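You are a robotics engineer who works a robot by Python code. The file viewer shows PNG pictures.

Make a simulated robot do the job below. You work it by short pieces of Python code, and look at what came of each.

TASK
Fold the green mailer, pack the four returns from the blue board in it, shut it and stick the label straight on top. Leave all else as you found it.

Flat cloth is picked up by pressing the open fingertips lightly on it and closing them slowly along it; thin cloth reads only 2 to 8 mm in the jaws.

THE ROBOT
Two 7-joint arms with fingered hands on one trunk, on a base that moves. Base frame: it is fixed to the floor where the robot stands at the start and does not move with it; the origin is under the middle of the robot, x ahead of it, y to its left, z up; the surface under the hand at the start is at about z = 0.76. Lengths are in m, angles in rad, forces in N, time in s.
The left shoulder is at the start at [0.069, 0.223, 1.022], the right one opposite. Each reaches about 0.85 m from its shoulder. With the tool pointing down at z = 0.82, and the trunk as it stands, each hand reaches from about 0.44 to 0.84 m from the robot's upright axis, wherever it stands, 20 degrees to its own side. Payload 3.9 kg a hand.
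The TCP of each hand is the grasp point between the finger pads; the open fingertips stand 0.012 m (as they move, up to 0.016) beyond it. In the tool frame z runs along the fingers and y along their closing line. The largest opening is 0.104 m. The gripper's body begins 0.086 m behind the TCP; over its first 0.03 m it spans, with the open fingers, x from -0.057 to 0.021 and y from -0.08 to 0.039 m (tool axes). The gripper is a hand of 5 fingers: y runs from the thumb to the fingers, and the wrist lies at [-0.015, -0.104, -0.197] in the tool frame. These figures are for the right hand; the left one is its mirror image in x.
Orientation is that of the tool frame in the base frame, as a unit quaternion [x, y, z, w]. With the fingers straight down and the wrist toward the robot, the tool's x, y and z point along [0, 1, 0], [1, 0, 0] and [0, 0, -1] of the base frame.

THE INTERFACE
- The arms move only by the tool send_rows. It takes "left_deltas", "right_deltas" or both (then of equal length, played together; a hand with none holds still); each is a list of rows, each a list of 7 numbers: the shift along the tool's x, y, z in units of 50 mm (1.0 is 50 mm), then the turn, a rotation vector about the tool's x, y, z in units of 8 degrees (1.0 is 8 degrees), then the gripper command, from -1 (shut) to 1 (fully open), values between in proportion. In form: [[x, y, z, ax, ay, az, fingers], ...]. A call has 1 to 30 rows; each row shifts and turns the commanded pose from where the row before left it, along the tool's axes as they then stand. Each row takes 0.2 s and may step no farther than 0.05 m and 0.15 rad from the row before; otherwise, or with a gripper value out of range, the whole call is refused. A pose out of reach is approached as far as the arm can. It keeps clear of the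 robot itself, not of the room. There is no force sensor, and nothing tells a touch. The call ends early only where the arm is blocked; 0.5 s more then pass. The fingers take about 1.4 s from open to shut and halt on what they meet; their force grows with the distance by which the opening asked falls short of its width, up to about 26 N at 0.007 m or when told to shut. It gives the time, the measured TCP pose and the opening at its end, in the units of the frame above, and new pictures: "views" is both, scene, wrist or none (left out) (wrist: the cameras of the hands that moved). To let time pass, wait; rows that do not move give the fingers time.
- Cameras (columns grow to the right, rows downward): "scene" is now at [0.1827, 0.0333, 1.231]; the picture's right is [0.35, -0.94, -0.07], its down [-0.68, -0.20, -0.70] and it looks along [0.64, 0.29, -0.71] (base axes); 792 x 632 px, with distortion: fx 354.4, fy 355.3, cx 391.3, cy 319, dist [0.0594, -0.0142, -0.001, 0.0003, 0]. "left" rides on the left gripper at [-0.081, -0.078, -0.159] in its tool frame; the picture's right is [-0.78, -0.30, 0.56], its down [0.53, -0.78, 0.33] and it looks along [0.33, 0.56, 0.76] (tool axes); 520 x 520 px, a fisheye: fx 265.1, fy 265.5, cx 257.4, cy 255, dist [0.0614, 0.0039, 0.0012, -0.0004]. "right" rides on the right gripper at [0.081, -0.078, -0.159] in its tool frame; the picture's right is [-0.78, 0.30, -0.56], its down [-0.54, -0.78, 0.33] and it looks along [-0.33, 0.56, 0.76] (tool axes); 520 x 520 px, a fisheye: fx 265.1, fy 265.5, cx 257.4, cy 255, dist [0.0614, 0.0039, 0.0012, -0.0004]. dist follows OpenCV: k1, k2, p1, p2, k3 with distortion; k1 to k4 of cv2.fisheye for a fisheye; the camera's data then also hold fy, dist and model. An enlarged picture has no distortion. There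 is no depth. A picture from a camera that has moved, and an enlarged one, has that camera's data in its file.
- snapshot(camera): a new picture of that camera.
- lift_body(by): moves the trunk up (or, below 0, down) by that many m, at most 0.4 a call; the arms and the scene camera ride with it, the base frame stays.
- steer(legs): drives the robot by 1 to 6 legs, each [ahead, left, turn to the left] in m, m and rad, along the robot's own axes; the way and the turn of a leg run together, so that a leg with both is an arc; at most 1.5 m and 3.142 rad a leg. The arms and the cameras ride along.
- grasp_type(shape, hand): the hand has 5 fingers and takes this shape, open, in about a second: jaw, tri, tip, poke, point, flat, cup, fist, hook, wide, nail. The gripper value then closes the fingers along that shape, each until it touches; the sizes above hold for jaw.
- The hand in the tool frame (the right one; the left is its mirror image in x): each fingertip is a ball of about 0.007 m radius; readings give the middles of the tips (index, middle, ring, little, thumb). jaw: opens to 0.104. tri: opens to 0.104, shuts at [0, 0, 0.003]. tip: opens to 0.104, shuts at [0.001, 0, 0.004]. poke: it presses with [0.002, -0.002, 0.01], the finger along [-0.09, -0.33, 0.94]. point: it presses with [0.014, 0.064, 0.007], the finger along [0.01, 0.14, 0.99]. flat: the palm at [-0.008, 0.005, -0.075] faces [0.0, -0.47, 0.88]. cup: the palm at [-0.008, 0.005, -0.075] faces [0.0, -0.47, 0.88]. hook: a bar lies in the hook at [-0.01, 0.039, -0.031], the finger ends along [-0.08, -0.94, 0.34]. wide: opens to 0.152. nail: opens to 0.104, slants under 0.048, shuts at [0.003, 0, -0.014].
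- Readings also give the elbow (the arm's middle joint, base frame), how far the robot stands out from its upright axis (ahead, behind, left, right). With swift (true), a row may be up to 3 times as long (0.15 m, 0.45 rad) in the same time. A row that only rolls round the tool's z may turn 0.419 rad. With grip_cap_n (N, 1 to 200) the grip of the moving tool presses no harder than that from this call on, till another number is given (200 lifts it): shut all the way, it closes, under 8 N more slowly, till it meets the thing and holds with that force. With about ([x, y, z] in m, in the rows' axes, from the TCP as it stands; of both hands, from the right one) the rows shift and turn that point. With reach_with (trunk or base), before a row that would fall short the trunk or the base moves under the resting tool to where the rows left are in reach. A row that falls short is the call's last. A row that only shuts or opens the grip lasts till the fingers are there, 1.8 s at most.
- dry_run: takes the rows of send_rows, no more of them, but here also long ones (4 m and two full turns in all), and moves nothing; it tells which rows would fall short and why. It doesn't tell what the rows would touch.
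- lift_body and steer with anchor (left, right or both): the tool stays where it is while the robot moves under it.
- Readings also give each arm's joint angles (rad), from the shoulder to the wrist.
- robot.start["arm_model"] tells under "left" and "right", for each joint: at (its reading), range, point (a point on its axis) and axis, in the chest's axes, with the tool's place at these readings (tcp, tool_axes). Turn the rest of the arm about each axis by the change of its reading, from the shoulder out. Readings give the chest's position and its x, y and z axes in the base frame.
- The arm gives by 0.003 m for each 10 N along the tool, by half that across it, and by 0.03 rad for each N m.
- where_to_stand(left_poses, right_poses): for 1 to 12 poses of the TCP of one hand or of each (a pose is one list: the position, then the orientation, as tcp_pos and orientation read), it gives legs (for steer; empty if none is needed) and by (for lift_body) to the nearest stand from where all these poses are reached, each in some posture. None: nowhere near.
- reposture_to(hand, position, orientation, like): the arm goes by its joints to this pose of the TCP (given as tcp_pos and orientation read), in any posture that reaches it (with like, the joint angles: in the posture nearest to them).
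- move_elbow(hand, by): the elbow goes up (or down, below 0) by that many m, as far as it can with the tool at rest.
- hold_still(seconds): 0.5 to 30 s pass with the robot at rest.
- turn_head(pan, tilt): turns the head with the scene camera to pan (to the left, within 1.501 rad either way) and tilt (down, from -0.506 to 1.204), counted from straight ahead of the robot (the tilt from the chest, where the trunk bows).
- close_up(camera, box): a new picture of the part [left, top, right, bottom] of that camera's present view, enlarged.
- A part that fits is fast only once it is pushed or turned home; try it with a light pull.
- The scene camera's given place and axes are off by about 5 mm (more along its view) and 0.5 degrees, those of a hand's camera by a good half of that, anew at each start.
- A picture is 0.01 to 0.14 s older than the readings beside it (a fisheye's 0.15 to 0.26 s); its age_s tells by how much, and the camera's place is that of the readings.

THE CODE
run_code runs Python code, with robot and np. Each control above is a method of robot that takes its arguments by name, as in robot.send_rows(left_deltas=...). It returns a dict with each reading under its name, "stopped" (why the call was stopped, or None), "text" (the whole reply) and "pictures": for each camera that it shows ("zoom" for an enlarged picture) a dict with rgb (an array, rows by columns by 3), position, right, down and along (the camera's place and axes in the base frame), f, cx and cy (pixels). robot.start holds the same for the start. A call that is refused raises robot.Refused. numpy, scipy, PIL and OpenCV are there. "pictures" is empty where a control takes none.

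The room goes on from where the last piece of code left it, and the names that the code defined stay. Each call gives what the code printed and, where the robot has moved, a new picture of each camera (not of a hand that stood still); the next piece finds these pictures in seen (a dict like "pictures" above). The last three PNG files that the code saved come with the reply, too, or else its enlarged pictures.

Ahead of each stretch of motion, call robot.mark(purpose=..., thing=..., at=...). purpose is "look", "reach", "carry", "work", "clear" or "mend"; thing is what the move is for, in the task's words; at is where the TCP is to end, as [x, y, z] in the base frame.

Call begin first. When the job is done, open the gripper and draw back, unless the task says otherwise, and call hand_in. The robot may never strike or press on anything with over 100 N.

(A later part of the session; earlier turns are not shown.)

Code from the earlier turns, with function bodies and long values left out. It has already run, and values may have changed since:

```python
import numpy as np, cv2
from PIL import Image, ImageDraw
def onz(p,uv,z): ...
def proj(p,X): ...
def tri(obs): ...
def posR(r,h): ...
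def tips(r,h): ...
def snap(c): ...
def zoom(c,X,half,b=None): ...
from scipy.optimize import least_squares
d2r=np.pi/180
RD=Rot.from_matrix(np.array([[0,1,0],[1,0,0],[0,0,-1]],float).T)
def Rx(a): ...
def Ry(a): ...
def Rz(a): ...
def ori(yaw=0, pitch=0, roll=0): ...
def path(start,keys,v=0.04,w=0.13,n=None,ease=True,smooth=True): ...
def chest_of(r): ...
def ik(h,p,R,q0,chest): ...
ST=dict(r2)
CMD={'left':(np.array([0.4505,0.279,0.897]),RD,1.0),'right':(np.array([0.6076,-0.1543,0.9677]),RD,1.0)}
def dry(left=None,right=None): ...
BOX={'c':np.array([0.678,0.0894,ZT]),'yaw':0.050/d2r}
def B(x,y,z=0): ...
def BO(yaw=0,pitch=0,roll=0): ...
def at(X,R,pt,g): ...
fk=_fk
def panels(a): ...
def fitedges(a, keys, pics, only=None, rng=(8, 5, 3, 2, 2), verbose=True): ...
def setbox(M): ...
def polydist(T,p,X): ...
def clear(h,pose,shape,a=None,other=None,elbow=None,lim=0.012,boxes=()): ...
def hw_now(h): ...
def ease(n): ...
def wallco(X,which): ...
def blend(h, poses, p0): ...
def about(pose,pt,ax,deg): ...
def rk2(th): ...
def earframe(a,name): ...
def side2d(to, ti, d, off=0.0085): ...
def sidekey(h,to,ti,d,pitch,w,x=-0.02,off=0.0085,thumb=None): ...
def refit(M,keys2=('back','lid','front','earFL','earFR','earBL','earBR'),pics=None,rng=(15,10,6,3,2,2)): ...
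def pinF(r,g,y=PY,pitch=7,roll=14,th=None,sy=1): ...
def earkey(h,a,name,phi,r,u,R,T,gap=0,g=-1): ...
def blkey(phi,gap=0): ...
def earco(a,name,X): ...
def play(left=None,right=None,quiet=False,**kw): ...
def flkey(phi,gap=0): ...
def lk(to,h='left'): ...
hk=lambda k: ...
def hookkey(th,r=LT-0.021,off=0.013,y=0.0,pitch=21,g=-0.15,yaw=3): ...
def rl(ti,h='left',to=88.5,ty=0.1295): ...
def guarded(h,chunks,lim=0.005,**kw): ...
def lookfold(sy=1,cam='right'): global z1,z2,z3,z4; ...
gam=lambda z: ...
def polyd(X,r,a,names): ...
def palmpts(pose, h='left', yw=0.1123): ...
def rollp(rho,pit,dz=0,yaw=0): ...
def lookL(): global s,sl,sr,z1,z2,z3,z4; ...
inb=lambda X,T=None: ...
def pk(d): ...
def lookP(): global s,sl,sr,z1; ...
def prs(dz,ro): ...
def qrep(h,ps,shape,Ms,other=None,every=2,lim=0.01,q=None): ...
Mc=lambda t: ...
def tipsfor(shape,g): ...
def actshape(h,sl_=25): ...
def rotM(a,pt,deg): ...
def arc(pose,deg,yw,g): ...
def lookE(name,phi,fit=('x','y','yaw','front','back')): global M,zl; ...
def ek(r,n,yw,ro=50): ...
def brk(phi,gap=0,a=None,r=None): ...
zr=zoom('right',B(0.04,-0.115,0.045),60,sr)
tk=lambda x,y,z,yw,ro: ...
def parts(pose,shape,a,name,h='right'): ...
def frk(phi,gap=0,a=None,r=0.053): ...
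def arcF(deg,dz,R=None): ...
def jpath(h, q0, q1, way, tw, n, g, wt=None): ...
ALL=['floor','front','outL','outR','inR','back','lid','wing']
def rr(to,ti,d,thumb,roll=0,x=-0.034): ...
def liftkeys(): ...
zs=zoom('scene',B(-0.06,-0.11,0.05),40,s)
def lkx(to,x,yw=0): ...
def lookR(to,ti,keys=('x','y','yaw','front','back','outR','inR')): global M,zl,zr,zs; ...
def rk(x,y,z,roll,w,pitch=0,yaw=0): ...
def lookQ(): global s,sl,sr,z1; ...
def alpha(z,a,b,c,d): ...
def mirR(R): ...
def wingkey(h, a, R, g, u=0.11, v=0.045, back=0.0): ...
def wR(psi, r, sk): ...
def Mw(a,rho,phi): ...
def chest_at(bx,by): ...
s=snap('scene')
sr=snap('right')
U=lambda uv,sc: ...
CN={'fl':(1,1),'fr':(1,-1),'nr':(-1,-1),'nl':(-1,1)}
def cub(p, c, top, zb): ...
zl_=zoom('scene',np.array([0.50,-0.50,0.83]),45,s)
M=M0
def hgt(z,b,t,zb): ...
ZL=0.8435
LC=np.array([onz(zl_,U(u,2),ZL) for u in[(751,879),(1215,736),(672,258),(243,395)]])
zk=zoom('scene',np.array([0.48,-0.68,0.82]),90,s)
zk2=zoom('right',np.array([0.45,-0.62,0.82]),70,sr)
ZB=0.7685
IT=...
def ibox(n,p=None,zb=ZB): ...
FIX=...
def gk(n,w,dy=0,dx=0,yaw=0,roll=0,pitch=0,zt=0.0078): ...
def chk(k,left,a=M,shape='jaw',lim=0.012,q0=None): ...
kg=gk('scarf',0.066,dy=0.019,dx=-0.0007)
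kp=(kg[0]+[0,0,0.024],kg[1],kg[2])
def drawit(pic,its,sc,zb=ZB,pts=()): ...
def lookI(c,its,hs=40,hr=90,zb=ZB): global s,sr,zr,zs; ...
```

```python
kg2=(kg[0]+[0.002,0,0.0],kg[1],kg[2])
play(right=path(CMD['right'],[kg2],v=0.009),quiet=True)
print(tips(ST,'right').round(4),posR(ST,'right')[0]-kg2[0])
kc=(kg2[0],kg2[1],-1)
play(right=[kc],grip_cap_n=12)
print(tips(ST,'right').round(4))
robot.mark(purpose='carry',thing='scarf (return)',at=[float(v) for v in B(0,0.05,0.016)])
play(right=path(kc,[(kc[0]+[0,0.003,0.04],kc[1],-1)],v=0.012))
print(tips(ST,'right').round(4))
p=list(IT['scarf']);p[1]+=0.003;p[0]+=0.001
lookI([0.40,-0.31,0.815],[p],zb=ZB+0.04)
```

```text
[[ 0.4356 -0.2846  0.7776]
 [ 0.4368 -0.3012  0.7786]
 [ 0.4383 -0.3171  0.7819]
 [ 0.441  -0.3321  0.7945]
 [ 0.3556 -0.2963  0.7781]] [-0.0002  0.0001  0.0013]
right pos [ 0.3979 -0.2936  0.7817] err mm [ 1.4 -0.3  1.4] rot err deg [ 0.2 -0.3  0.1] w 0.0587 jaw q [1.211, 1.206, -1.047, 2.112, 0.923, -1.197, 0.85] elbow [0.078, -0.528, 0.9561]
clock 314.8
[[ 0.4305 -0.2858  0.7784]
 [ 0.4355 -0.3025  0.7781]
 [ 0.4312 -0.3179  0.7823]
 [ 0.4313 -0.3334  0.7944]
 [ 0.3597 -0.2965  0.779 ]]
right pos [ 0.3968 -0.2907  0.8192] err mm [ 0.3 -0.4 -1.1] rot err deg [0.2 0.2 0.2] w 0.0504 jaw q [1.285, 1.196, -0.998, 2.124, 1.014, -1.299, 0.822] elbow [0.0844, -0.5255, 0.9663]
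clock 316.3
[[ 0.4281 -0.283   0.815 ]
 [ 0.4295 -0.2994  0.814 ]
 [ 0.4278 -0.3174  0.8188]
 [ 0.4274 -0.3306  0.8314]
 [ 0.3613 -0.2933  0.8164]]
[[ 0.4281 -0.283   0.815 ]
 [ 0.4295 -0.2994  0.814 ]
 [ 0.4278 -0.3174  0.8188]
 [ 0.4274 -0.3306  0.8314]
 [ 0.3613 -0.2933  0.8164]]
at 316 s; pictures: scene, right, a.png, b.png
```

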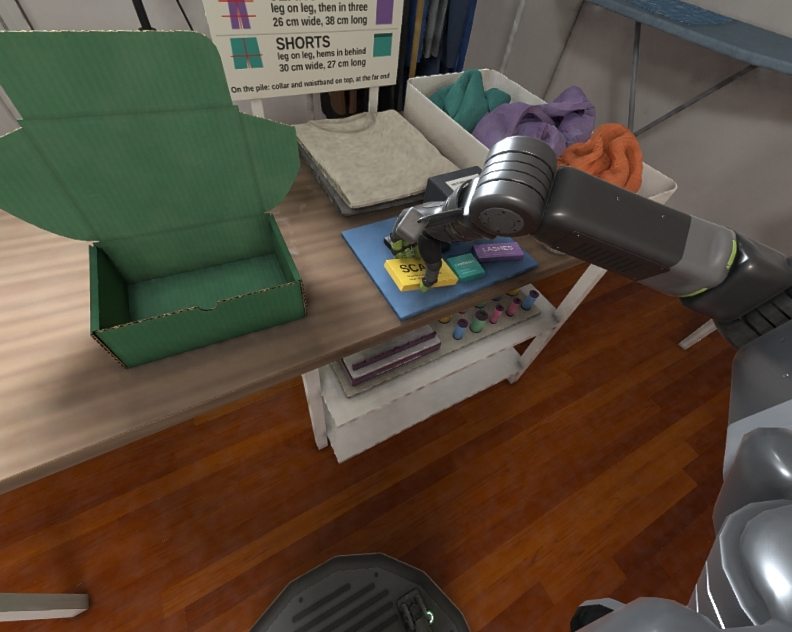

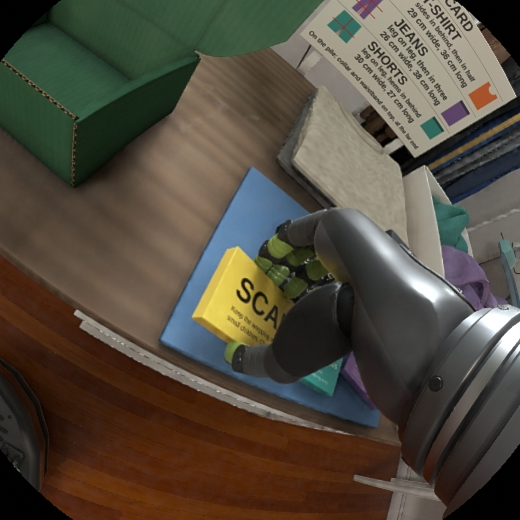

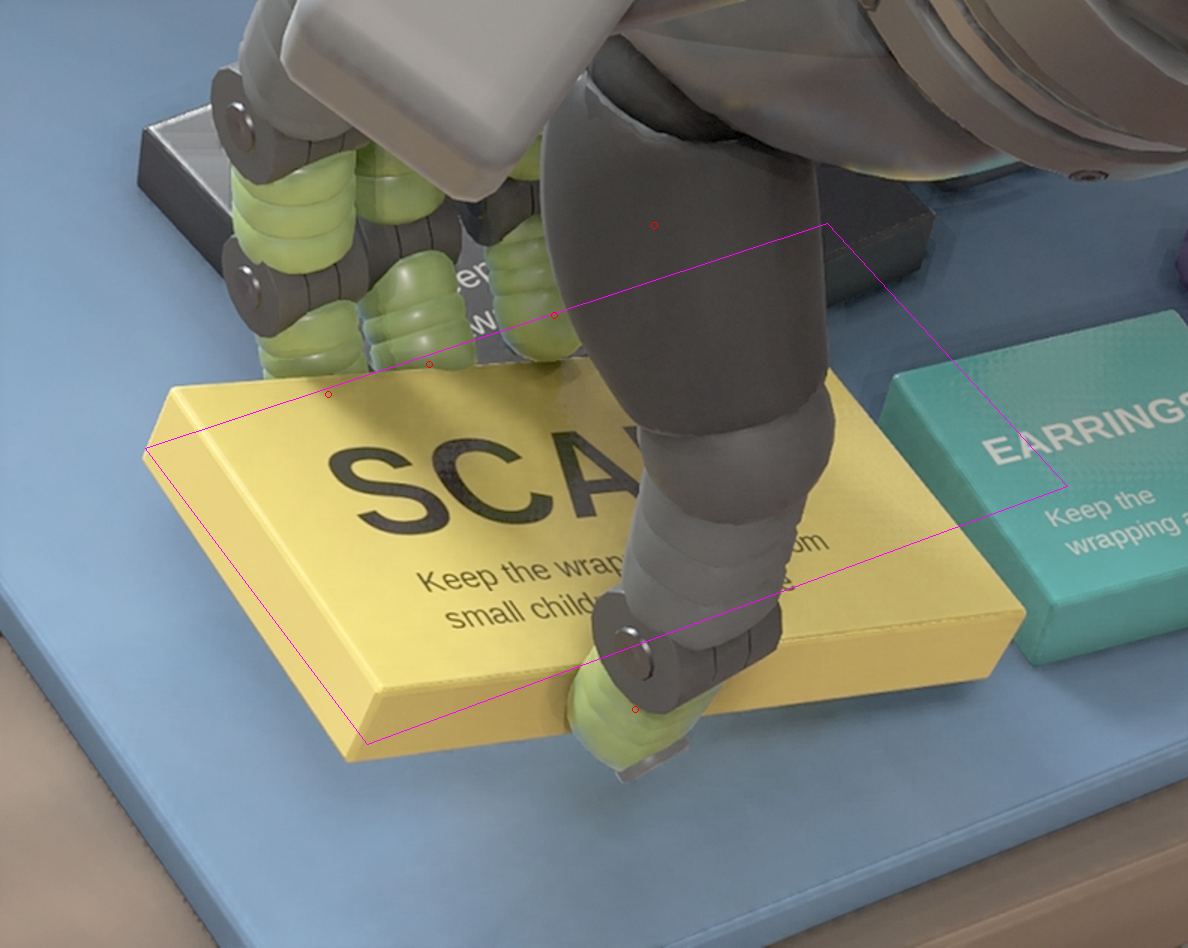

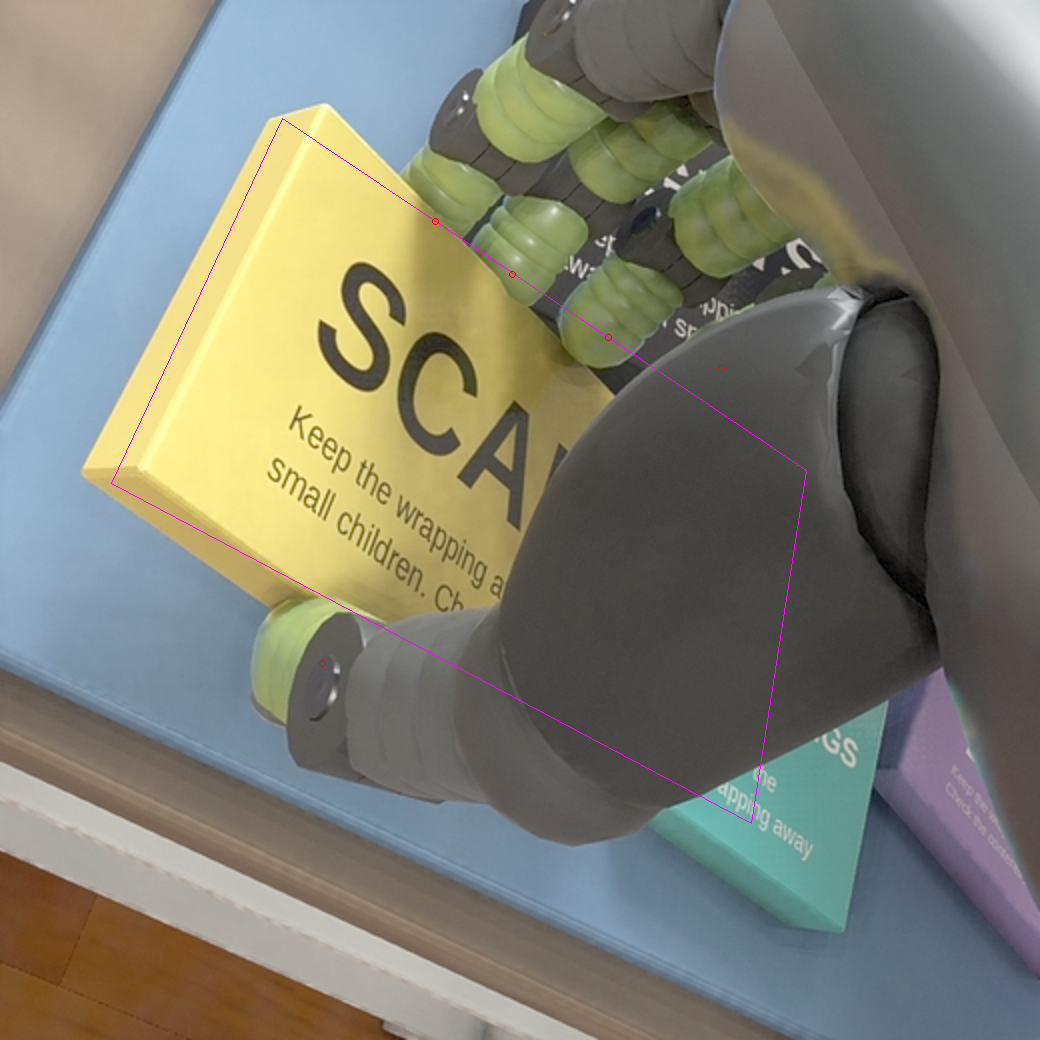

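```python
def fit6(n,obs,c0):
    p=IT[n];hs=np.array(p[3:6])/2
    def f(x):
        R=Rz(x[3])*Ry(x[4])*Rx(x[5])
        return np.concatenate([proj(pic,x[:3]+R.apply(hs*[CN[c][0],CN[c][1],1 if t else -1]))-U(uv,1.5 if pic is zs else 2) for pic,c,t,uv in obs])
    r=least_squares(f,np.r_[c0,p[2],0,0],x_scale=[.01,.01,.01,5,5,5]);print(r.x.round(4),'rms',np.sqrt((r.fun**2).mean()).round(1));x=r.x
    return x[:3],Rz(x[3])*Ry(x[4])*Rx(x[5])
cI,RI=fit6('scarf',[(zs,'fl',1,(174,387)),(zs,'nl',1,(382,689)),(zs,'nr',1,(1026,611)),(zs,'fl',0,(142,456)),(zs,'nl',0,(349,762)),(zs,'nr',0,(986,677)),(zr,'fl',1,(326,103)),(zr,'nl',1,(137,470)),(zr,'fl',0,(268,120)),(zr,'nl',0,(82,470))],[0.396,-0.31,0.81])
pa,Ra=posR(ST,'right');cT=Ra.inv().apply(cI-pa);RT=Ra.inv()*RI
def placekey(x,y,z,yaw=0,ro=0,pi=0,g=-1):
    R=Rz(BOX['yaw']+yaw)*Ry(pi)*Rx(ro)*RT.inv();return at(B(x,y,z),R,cT,g)
for ro in(0,6,12):
    k=placekey(0.0,0.033,0.003+0.006+0.055*np.sin(ro*d2r),ro=ro);print(ro,(k[1]*RD.inv()).as_euler('zyx',degrees=True).round(1));chk((k[0],k[1],0.066/0.052-1),[])
```

```text
[ 0.395  -0.3068  0.8108  1.7366 -0.5141 15.289 ] rms 1.8
0 [  1.7   0.8 -15.1]
[0.4956 0.0486 0.7729] [ 1.55 -0.04 -1.4   1.23  0.62 -1.63  1.07] e0 table:i3 0,t3 4,m3 4 | floor:i3 -4,t3 -0,m3 0
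6 [ 1.7  0.8 -9.1]
[0.4956 0.0481 0.7805] [ 1.58  0.03 -1.42  1.31  0.7  -1.56  1.14] e0 table:i3 8,m3 11,t3 11 | floor:i3 4,m3 7,t3 7
12 [ 1.7  0.7 -3.1]
[0.4956 0.0474 0.7879] [ 1.55  0.09 -1.35  1.37  0.69 -1.52  1.16] e0
at 316 s; pictures: none, as the robot has not moved
```

```python
kP=placekey(0.0,0.033,0.003+0.006+0.055*np.sin(6*d2r),ro=6);kP=(kP[0]+[0,0,-0.0025],kP[1],-1)
c=CMD['right']
ks=[(c[0]+[0.012,0.03,0.055],c[1],-1),(np.array([0.455,-0.15,0.905]),Rx(-4)*c[1],-1),(kP[0]+[-0.004,-0.035,0.118],kP[1],-1),(kP[0]+[0,-0.002,0.075],kP[1],-1),(kP[0]+[0,0,0.02],kP[1],-1),kP]
ps=path(c,ks,v=[0.03,0.04,0.04,0.03,0.02,0.008])
def itemclear(ps,cT,RT,n,a=None):
    hs=np.array(IT[n][3:6])/2;G=np.array([[i,j,k] for i in(-1,0,1) for j in np.linspace(-1,1,9) for k in(-1,1)])*hs;out=[]
    for p,R,g in ps:
        X=p+R.apply(cT+RT.apply(G));out.append(min((polydist(T,pp,X).min(),nm) for nm,(T,pp) in panels(a or M).items() if not nm.startswith(('slot','floor'))))
    return min(out)
print(len(ps),itemclear(ps,cT,RT,'scarf'));dry(right=ps)
qs=qrep('right',[(p,R,0.1) for p,R,g in ps],'jaw',M,other=hw_now('left'),every=2,lim=0.012)
```

```text
18 (np.float64(0.02092549450129692), 'inL')
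every row is in reach
right fingertips at the last pose, as now bent (base frame): [[0.528, 0.054, 0.772], [0.528, 0.037, 0.773], [0.526, 0.021, 0.781], [0.525, 0.009, 0.795], [0.46, 0.046, 0.775]]
0 [ 0.398 -0.286  0.836] [ 1.32  1.17 -0.99  2.11  1.03 -1.35  0.82] e0 
2 [ 0.411 -0.254  0.88 ] [ 1.46  1.03 -0.98  2.07  1.07 -1.51  0.85] e0 
4 [ 0.443 -0.184  0.902] [ 1.58  0.75 -1.05  1.94  0.99 -1.66  0.91] e0 
6 [ 0.467 -0.106  0.904] [ 1.65  0.49 -1.14  1.77  0.9  -1.73  0.98] e0 
8 [ 0.485 -0.023  0.9  ] [ 1.7   0.23 -1.22  1.54  0.83 -1.75  1.03] e0 
10 [0.494 0.032 0.882] [ 1.71  0.05 -1.27  1.35  0.79 -1.72  1.05] e0 
12 [0.496 0.047 0.833] [ 1.67  0.03 -1.37  1.32  0.77 -1.63  1.11] e0 
14 [0.496 0.048 0.797] [ 1.62  0.03 -1.43  1.31  0.74 -1.57  1.15] e0 
16 [0.496 0.048 0.78 ] [ 1.6   0.03 -1.45  1.31  0.73 -1.54  1.16] e0 table:i3 8,m3 10,t3 10 | floor:i3 4,m3 6,t3 6
17 [0.496 0.048 0.778] [ 1.6   0.03 -1.46  1.3   0.73 -1.54  1.17] e0 table:i3 6,m3 8,t3 8 | floor:i3 2,m3 4,t3 4
at 316 s; pictures: scene
```

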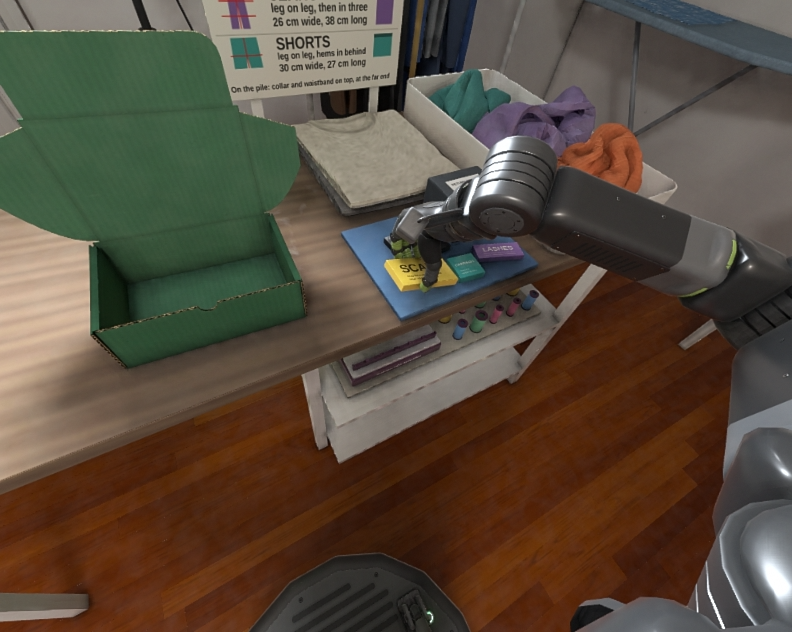

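```python
robot.mark(purpose='carry',thing='scarf (return) into the mailer',at=[float(v) for v in kP[0]])
play(right=ps[:12])
def drawheld(n,pics):
    pa,Ra=posR(ST,'right');hs=np.array(IT[n][3:6])/2
    for (pic,sc),f in zip(pics,'abc'):
        im=Image.fromarray(gam(pic));im=im.resize((int(im.width*sc),int(im.height*sc)),Image.BICUBIC);D=ImageDraw.Draw(im)
        X=pa+Ra.apply(cT+RT.apply(np.array([[*CN[c],1] for c in('fl','fr','nr','nl','fl')])*hs))
        D.line([tuple(x) for x in (proj(pic,X)+.5)*sc-.5],fill=(255,0,255));im.save(f+'.png')
sr=snap('right');sl=snap('left')
drawheld('scarf',[(zoom('right',posR(ST,'right')[0],130,sr),1.5),(zoom('left',posR(ST,'right')[0],80,sl),1.5)])
```

```text
right pos [0.495  0.0466 0.855 ] err mm [-0.6  0.7  0.4] rot err deg [-0.2  0.   0.2] w 0.0501 jaw q [1.658, 0.024, -1.299, 1.339, 0.742, -1.689, 1.072] elbow [0.2821, -0.2167, 0.9912]
clock 319.2
at 319 s; pictures: scene, right, a.png, b.png
```

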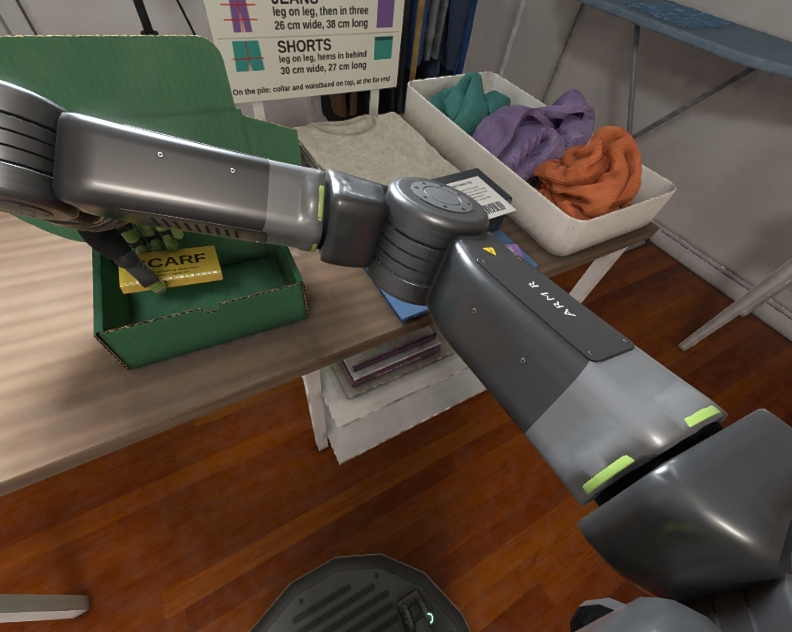

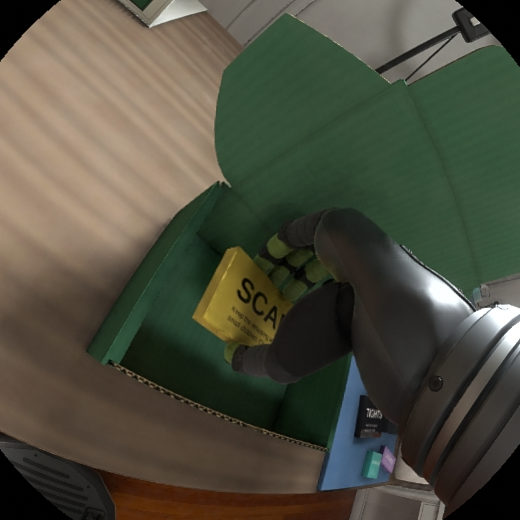

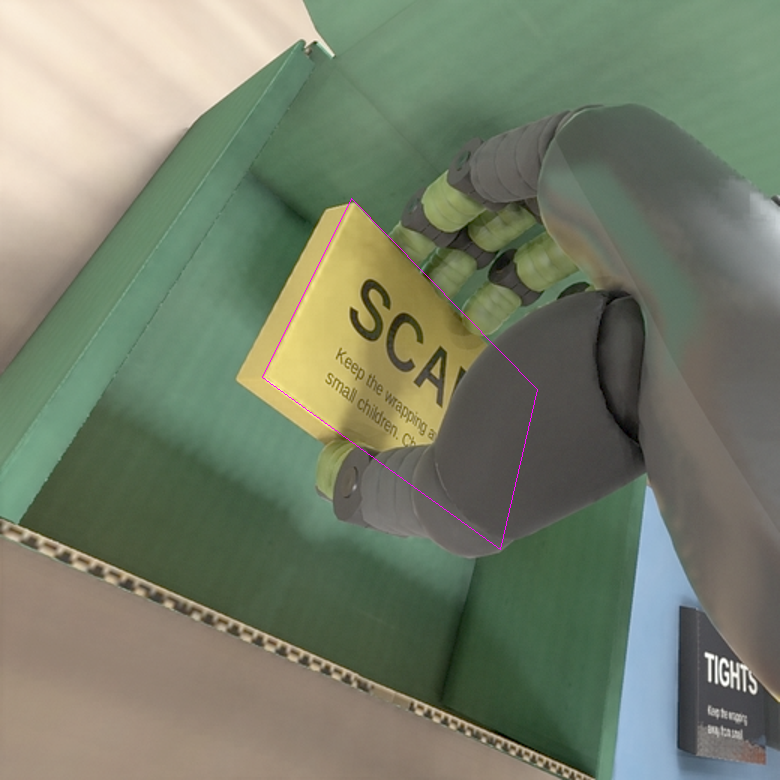

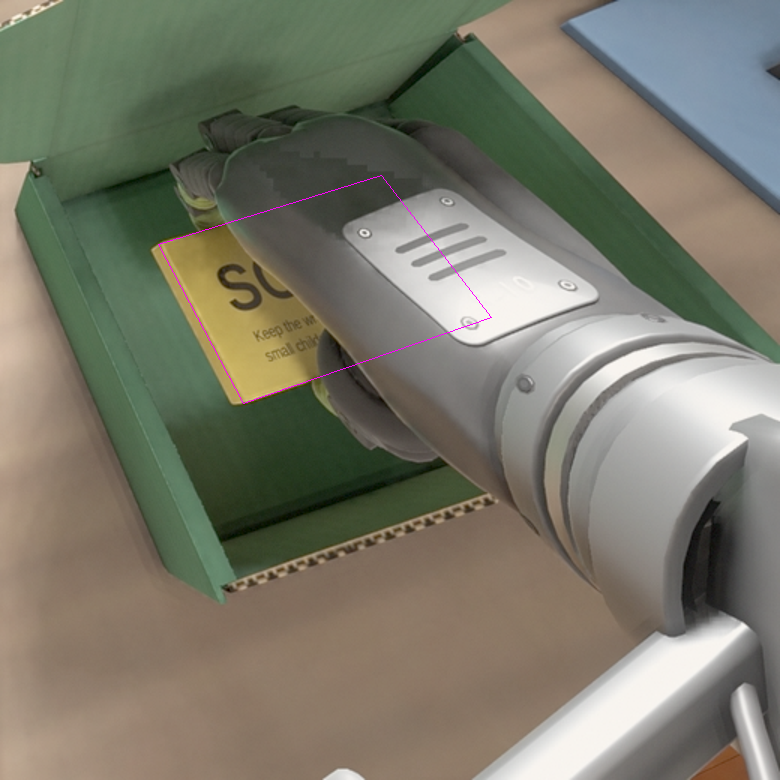

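```python
play(right=path(CMD['right'],[(kP[0]+[0,0,0.02],kP[1],-1),kP],v=[0.025,0.008]),quiet=True)
print(posR(ST,'right')[0]-kP[0])
gO=0.070/0.052-1
kg=gk('tights',0.087,dy=0.006,roll=6,zt=0.0078);chk(kg,['tights','earrings','lashes'])
kp=(kg[0]+[0,0,0.024],kg[1],kg[2])
ko=(kP[0],kP[1],gO)
robot.mark(purpose='clear',thing='scarf (return)',at=[float(v) for v in kP[0]+[0,0,0.1]])
play(right=[ko],quiet=True)
ks=[(kP[0]+[-0.002,0,0.03],kP[1],gO),(kP[0]+[-0.005,-0.025,0.10],kP[1],gO),(np.array([0.475,-0.13,0.892]),ori(5,0,-2),0.5),(kp[0]+[0,0.045,0.062],kp[1],kp[2]),(kp[0]+[0,0.003,0.022],kp[1],kp[2]),kp]
ps=path(ko,ks,v=[0.02,0.035,0.045,0.045,0.03,0.018]);print(len(ps))
OBS=FIX+[ibox(n) for n in('tights','earrings','lashes')]
qs=qrep('right',ps,'jaw',M,other=hw_now('left'),every=1,lim=0.012)
```

```text
[0.0001 0.003  0.0011]
[ 0.4886 -0.3507  0.7803] [ 1.29  1.1  -1.06  1.6   1.27 -1.    0.33] e0 table:m3 8,t3 10,r3 10 | tights:i3 7,m3 7,t3 7
17
0 [0.495 0.048 0.785] [ 1.55  0.03 -1.37  1.32  0.66 -1.59  1.12] e0 floor:i3 9,m3 11,t3 12
1 [0.494 0.048 0.804] [ 1.57  0.03 -1.35  1.33  0.68 -1.62  1.11] e0 
2 [0.493 0.044 0.833] [ 1.6   0.03 -1.29  1.35  0.68 -1.68  1.07] e0 
3 [0.492 0.032 0.867] [ 1.64  0.06 -1.24  1.38  0.72 -1.73  1.04] e0 
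4 [0.49  0.015 0.881] [ 1.65  0.11 -1.21  1.44  0.74 -1.75  1.03] e0 
5 [ 0.485 -0.019  0.886] [ 1.63  0.23 -1.17  1.56  0.77 -1.74  1.01] e0 
6 [ 0.479 -0.064  0.89 ] [ 1.6   0.37 -1.12  1.68  0.81 -1.72  0.98] e0 
7 [ 0.476 -0.11   0.892] [ 1.56  0.52 -1.07  1.77  0.86 -1.68  0.92] e0 
8 [ 0.476 -0.152  0.892] [ 1.53  0.64 -1.02  1.81  0.92 -1.61  0.85] e0 
9 [ 0.479 -0.195  0.888] [ 1.48  0.75 -0.97  1.8   0.98 -1.53  0.75] e0 
10 [ 0.483 -0.239  0.882] [ 1.44  0.86 -0.92  1.77  1.06 -1.44  0.64] e0 
11 [ 0.487 -0.278  0.875] [ 1.4   0.94 -0.89  1.72  1.14 -1.36  0.52] e0 
12 [ 0.489 -0.307  0.866] [ 1.35  0.99 -0.86  1.67  1.21 -1.3   0.42] e0 
13 [ 0.489 -0.332  0.849] [ 1.31  1.03 -0.85  1.63  1.23 -1.24  0.35] e0 
14 [ 0.489 -0.347  0.828] [ 1.26  1.06 -0.85  1.61  1.24 -1.19  0.31] e0 
15 [ 0.489 -0.35   0.812] [ 1.22  1.06 -0.85  1.6   1.23 -1.15  0.3 ] e0 
16 [ 0.489 -0.351  0.804] [ 1.21  1.06 -0.85  1.6   1.23 -1.13  0.29] e0
at 323 s; pictures: scene, right
```

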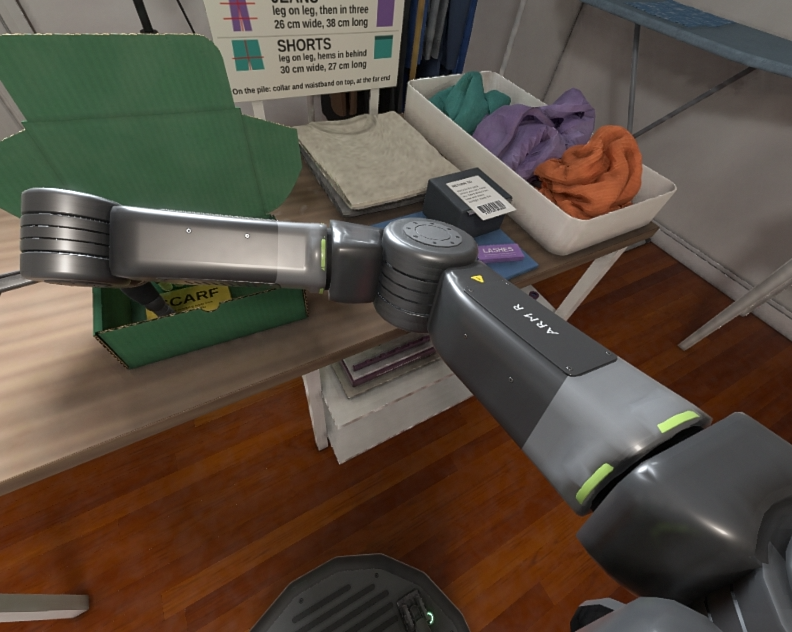

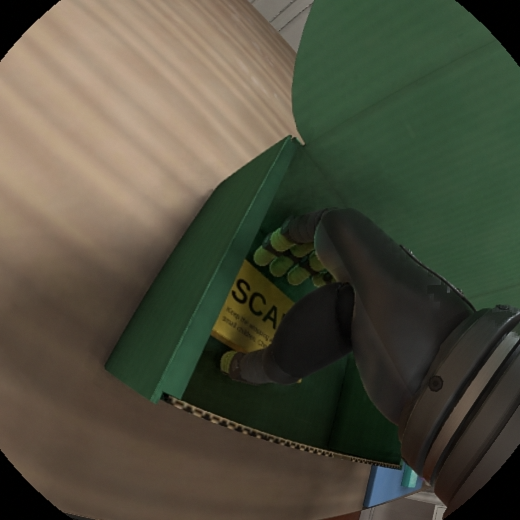

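```python
robot.mark(purpose='reach',thing='tights (return)',at=[float(v) for v in kg[0]])
play(right=ps)
lookI([0.49,-0.355,0.785],[IT[n] for n in('tights','earrings','lashes')],hs=45,hr=100)
sl=snap('left');zb_=zoom('left',B(0,0,0.02),70,sl)
M=fitedges(M,['x','y','yaw'],[zoom('scene',B(0,0,0.08),170,s),sl],only=ALL,rng=(5,3,2));setbox(M)
drawit(zb_,[(*B(0,0.033,0)[:2],BOX['yaw'],*IT['scarf'][3:])],2,0.763).save('c.png')
```

```text
right pos [ 0.4895 -0.3505  0.805 ] err mm [0.9 0.2 0.7] rot err deg [-0.1 -0.   0. ] w 0.0874 jaw q [1.251, 1.079, -0.915, 1.618, 1.241, -1.11, 0.319] elbow [0.1117, -0.5102, 0.9496]
clock 327.4
[[ 0.539  -0.3352  0.8019]
 [ 0.5413 -0.3527  0.7998]
 [ 0.5442 -0.3701  0.8008]
 [ 0.5465 -0.3862  0.8162]
 [ 0.438  -0.3591  0.8015]]
{'x': 0.4923, 'y': -0.0026, 'yaw': -0.3062} n 495 med mm 1.05
at 327 s; pictures: scene, right, a.png, b.png, c.png
```

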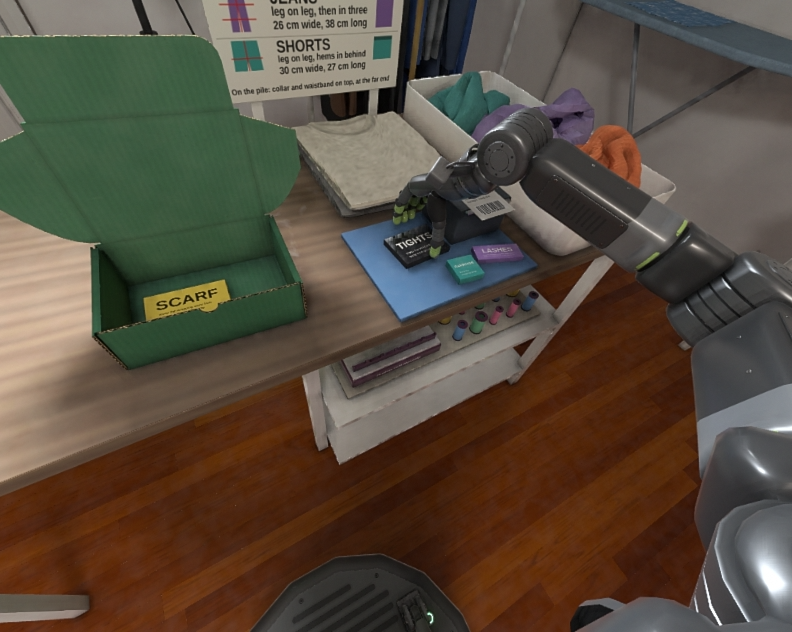

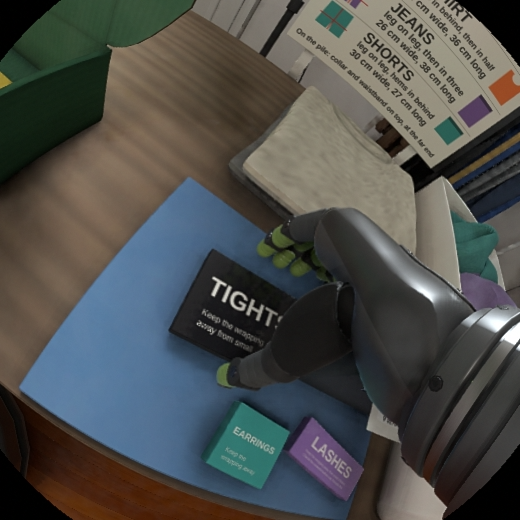

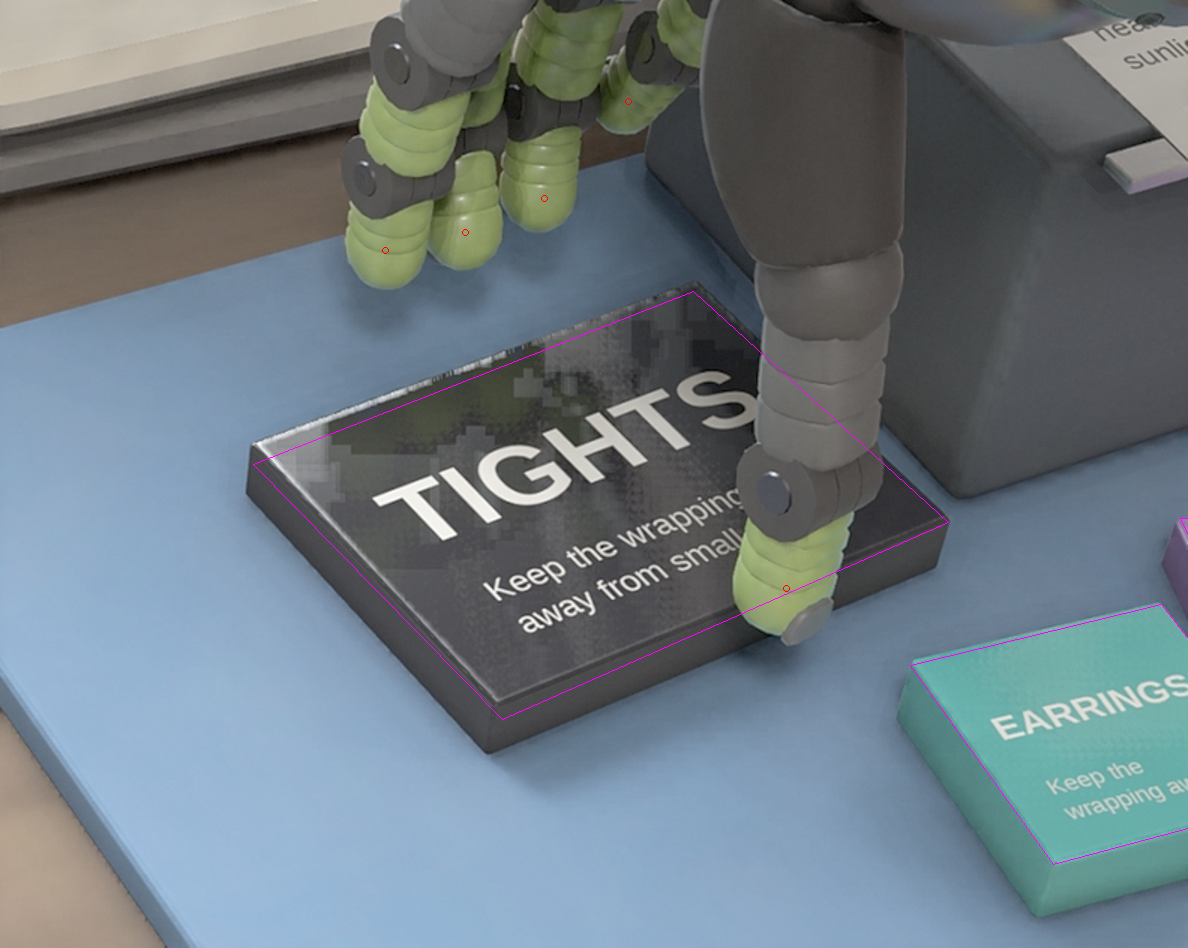

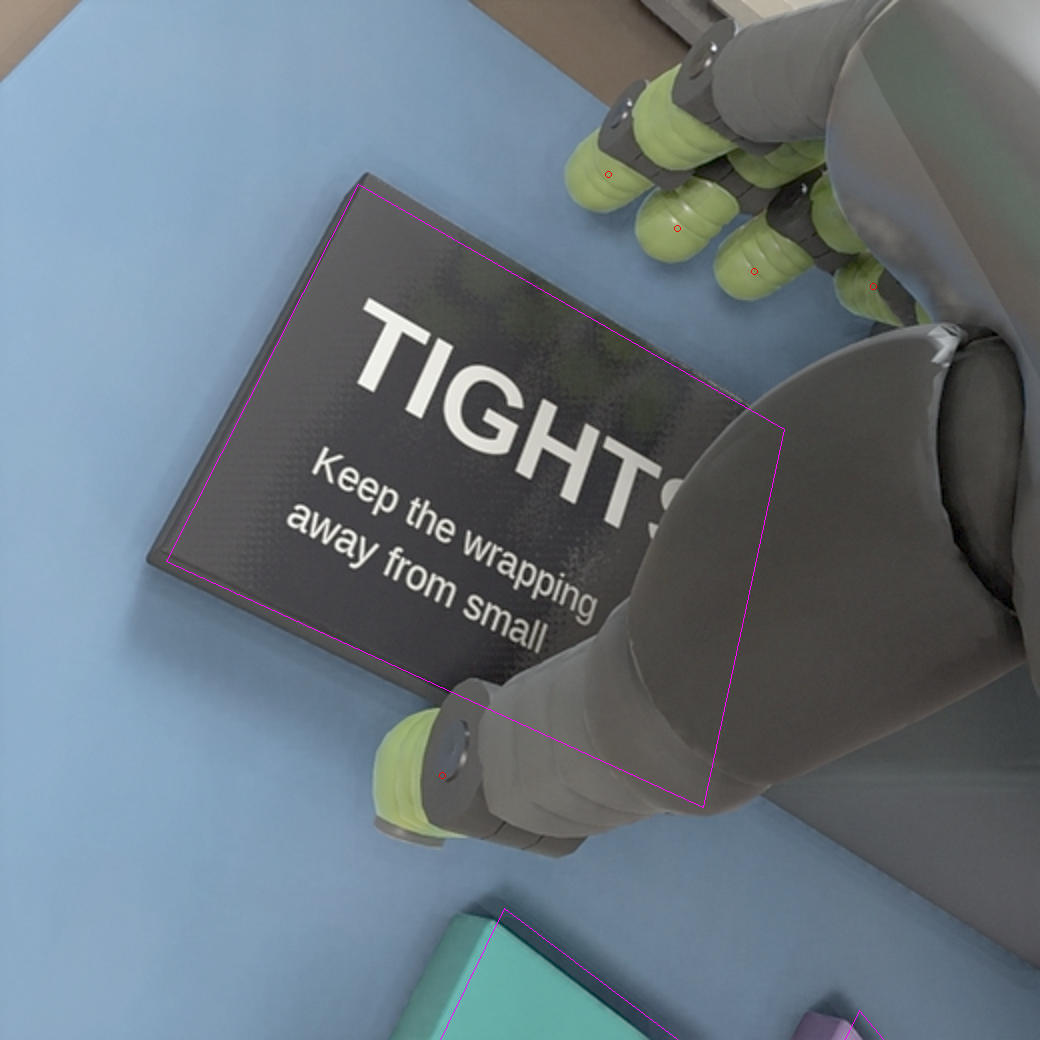

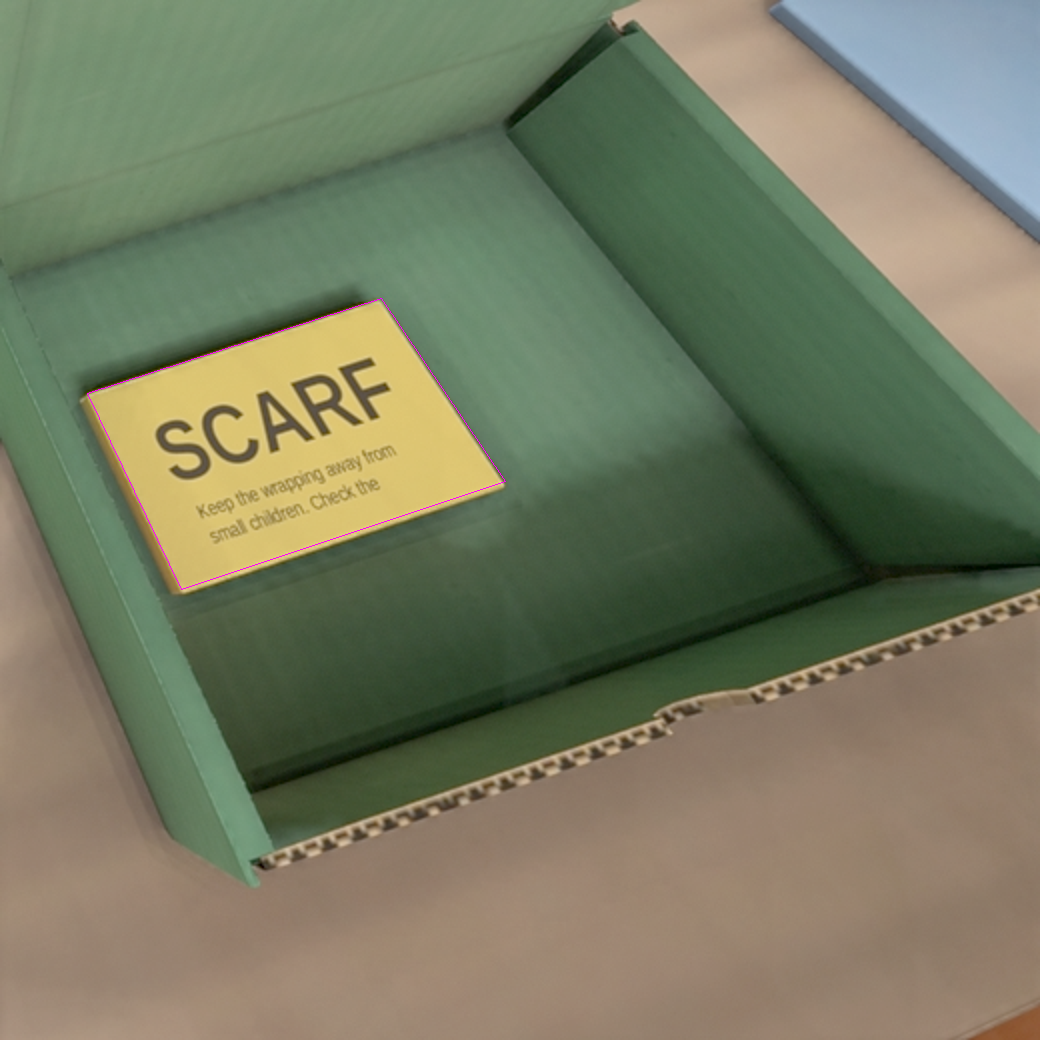

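```python
zE=zoom('right',np.array([0.42,-0.46,0.79]),75,sr);zE2=zoom('scene',np.array([0.42,-0.46,0.79]),45,s)
drawit(zE,[IT[n] for n in('earrings','lashes')],2).save('c.png')
kg2=about(kg,kg[0],[0,0,1],-1.5);kg2=(kg2[0]+[0.001,0,-0.001],kg2[1],kg[2])
play(right=path(CMD['right'],[kg2],v=0.009),quiet=True)
print(tips(ST,'right').round(4),posR(ST,'right')[0]-kg2[0])
kc=(kg2[0],kg2[1],-1)
play(right=[kc],grip_cap_n=10)
pa,Ra=posR(ST,'right');p=IT['tights'];T=tips(ST,'right');print(T)
cI=np.array([p[0]+0.0015,p[1],ZB+0.006]);RI=Rz(8);cT=Ra.inv().apply(cI-pa);RT=Ra.inv()*RI
robot.mark(purpose='carry',thing='tights (return) into the mailer',at=[float(v) for v in B(0,0.04,0.028)])
play(right=path(kc,[(kc[0]+[0,0.006,0.04],kc[1],-1)],v=0.014))
s=snap('scene');sr=snap('right');zs=zoom('scene',posR(ST,'right')[0],45,s);zr=zoom('right',posR(ST,'right')[0],110,sr)
drawheld('tights',[(zs,1.5),(zr,2)])
```

```text
[[ 0.5383 -0.3363  0.7792]
 [ 0.5399 -0.3535  0.7774]
 [ 0.5426 -0.3713  0.7781]
 [ 0.5444 -0.3875  0.7935]
 [ 0.4367 -0.3575  0.7779]] [-0.0012  0.0004  0.0026]
right pos [ 0.4914 -0.35    0.784 ] err mm [1.8 0.7 4.7] rot err deg [-0.  -0.7  0.4] w 0.071 jaw q [1.23, 1.086, -0.96, 1.618, 1.21, -1.04, 0.36] elbow [0.1097, -0.5119, 0.9459]
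clock 330.1
[[ 0.5327 -0.3373  0.7813]
 [ 0.5391 -0.3529  0.7795]
 [ 0.5378 -0.3717  0.7814]
 [ 0.5338 -0.3868  0.791 ]
 [ 0.4501 -0.3551  0.7811]]
right pos [ 0.4901 -0.3429  0.8195] err mm [0.5 1.8 0.2] rot err deg [-0.1 -0.   0.1] w 0.0694 jaw q [1.3, 1.073, -0.934, 1.637, 1.23, -1.148, 0.375] elbow [0.1158, -0.5093, 0.9537]
clock 331.4
at 331 s; pictures: scene, right, c.png, a.png, b.png
```

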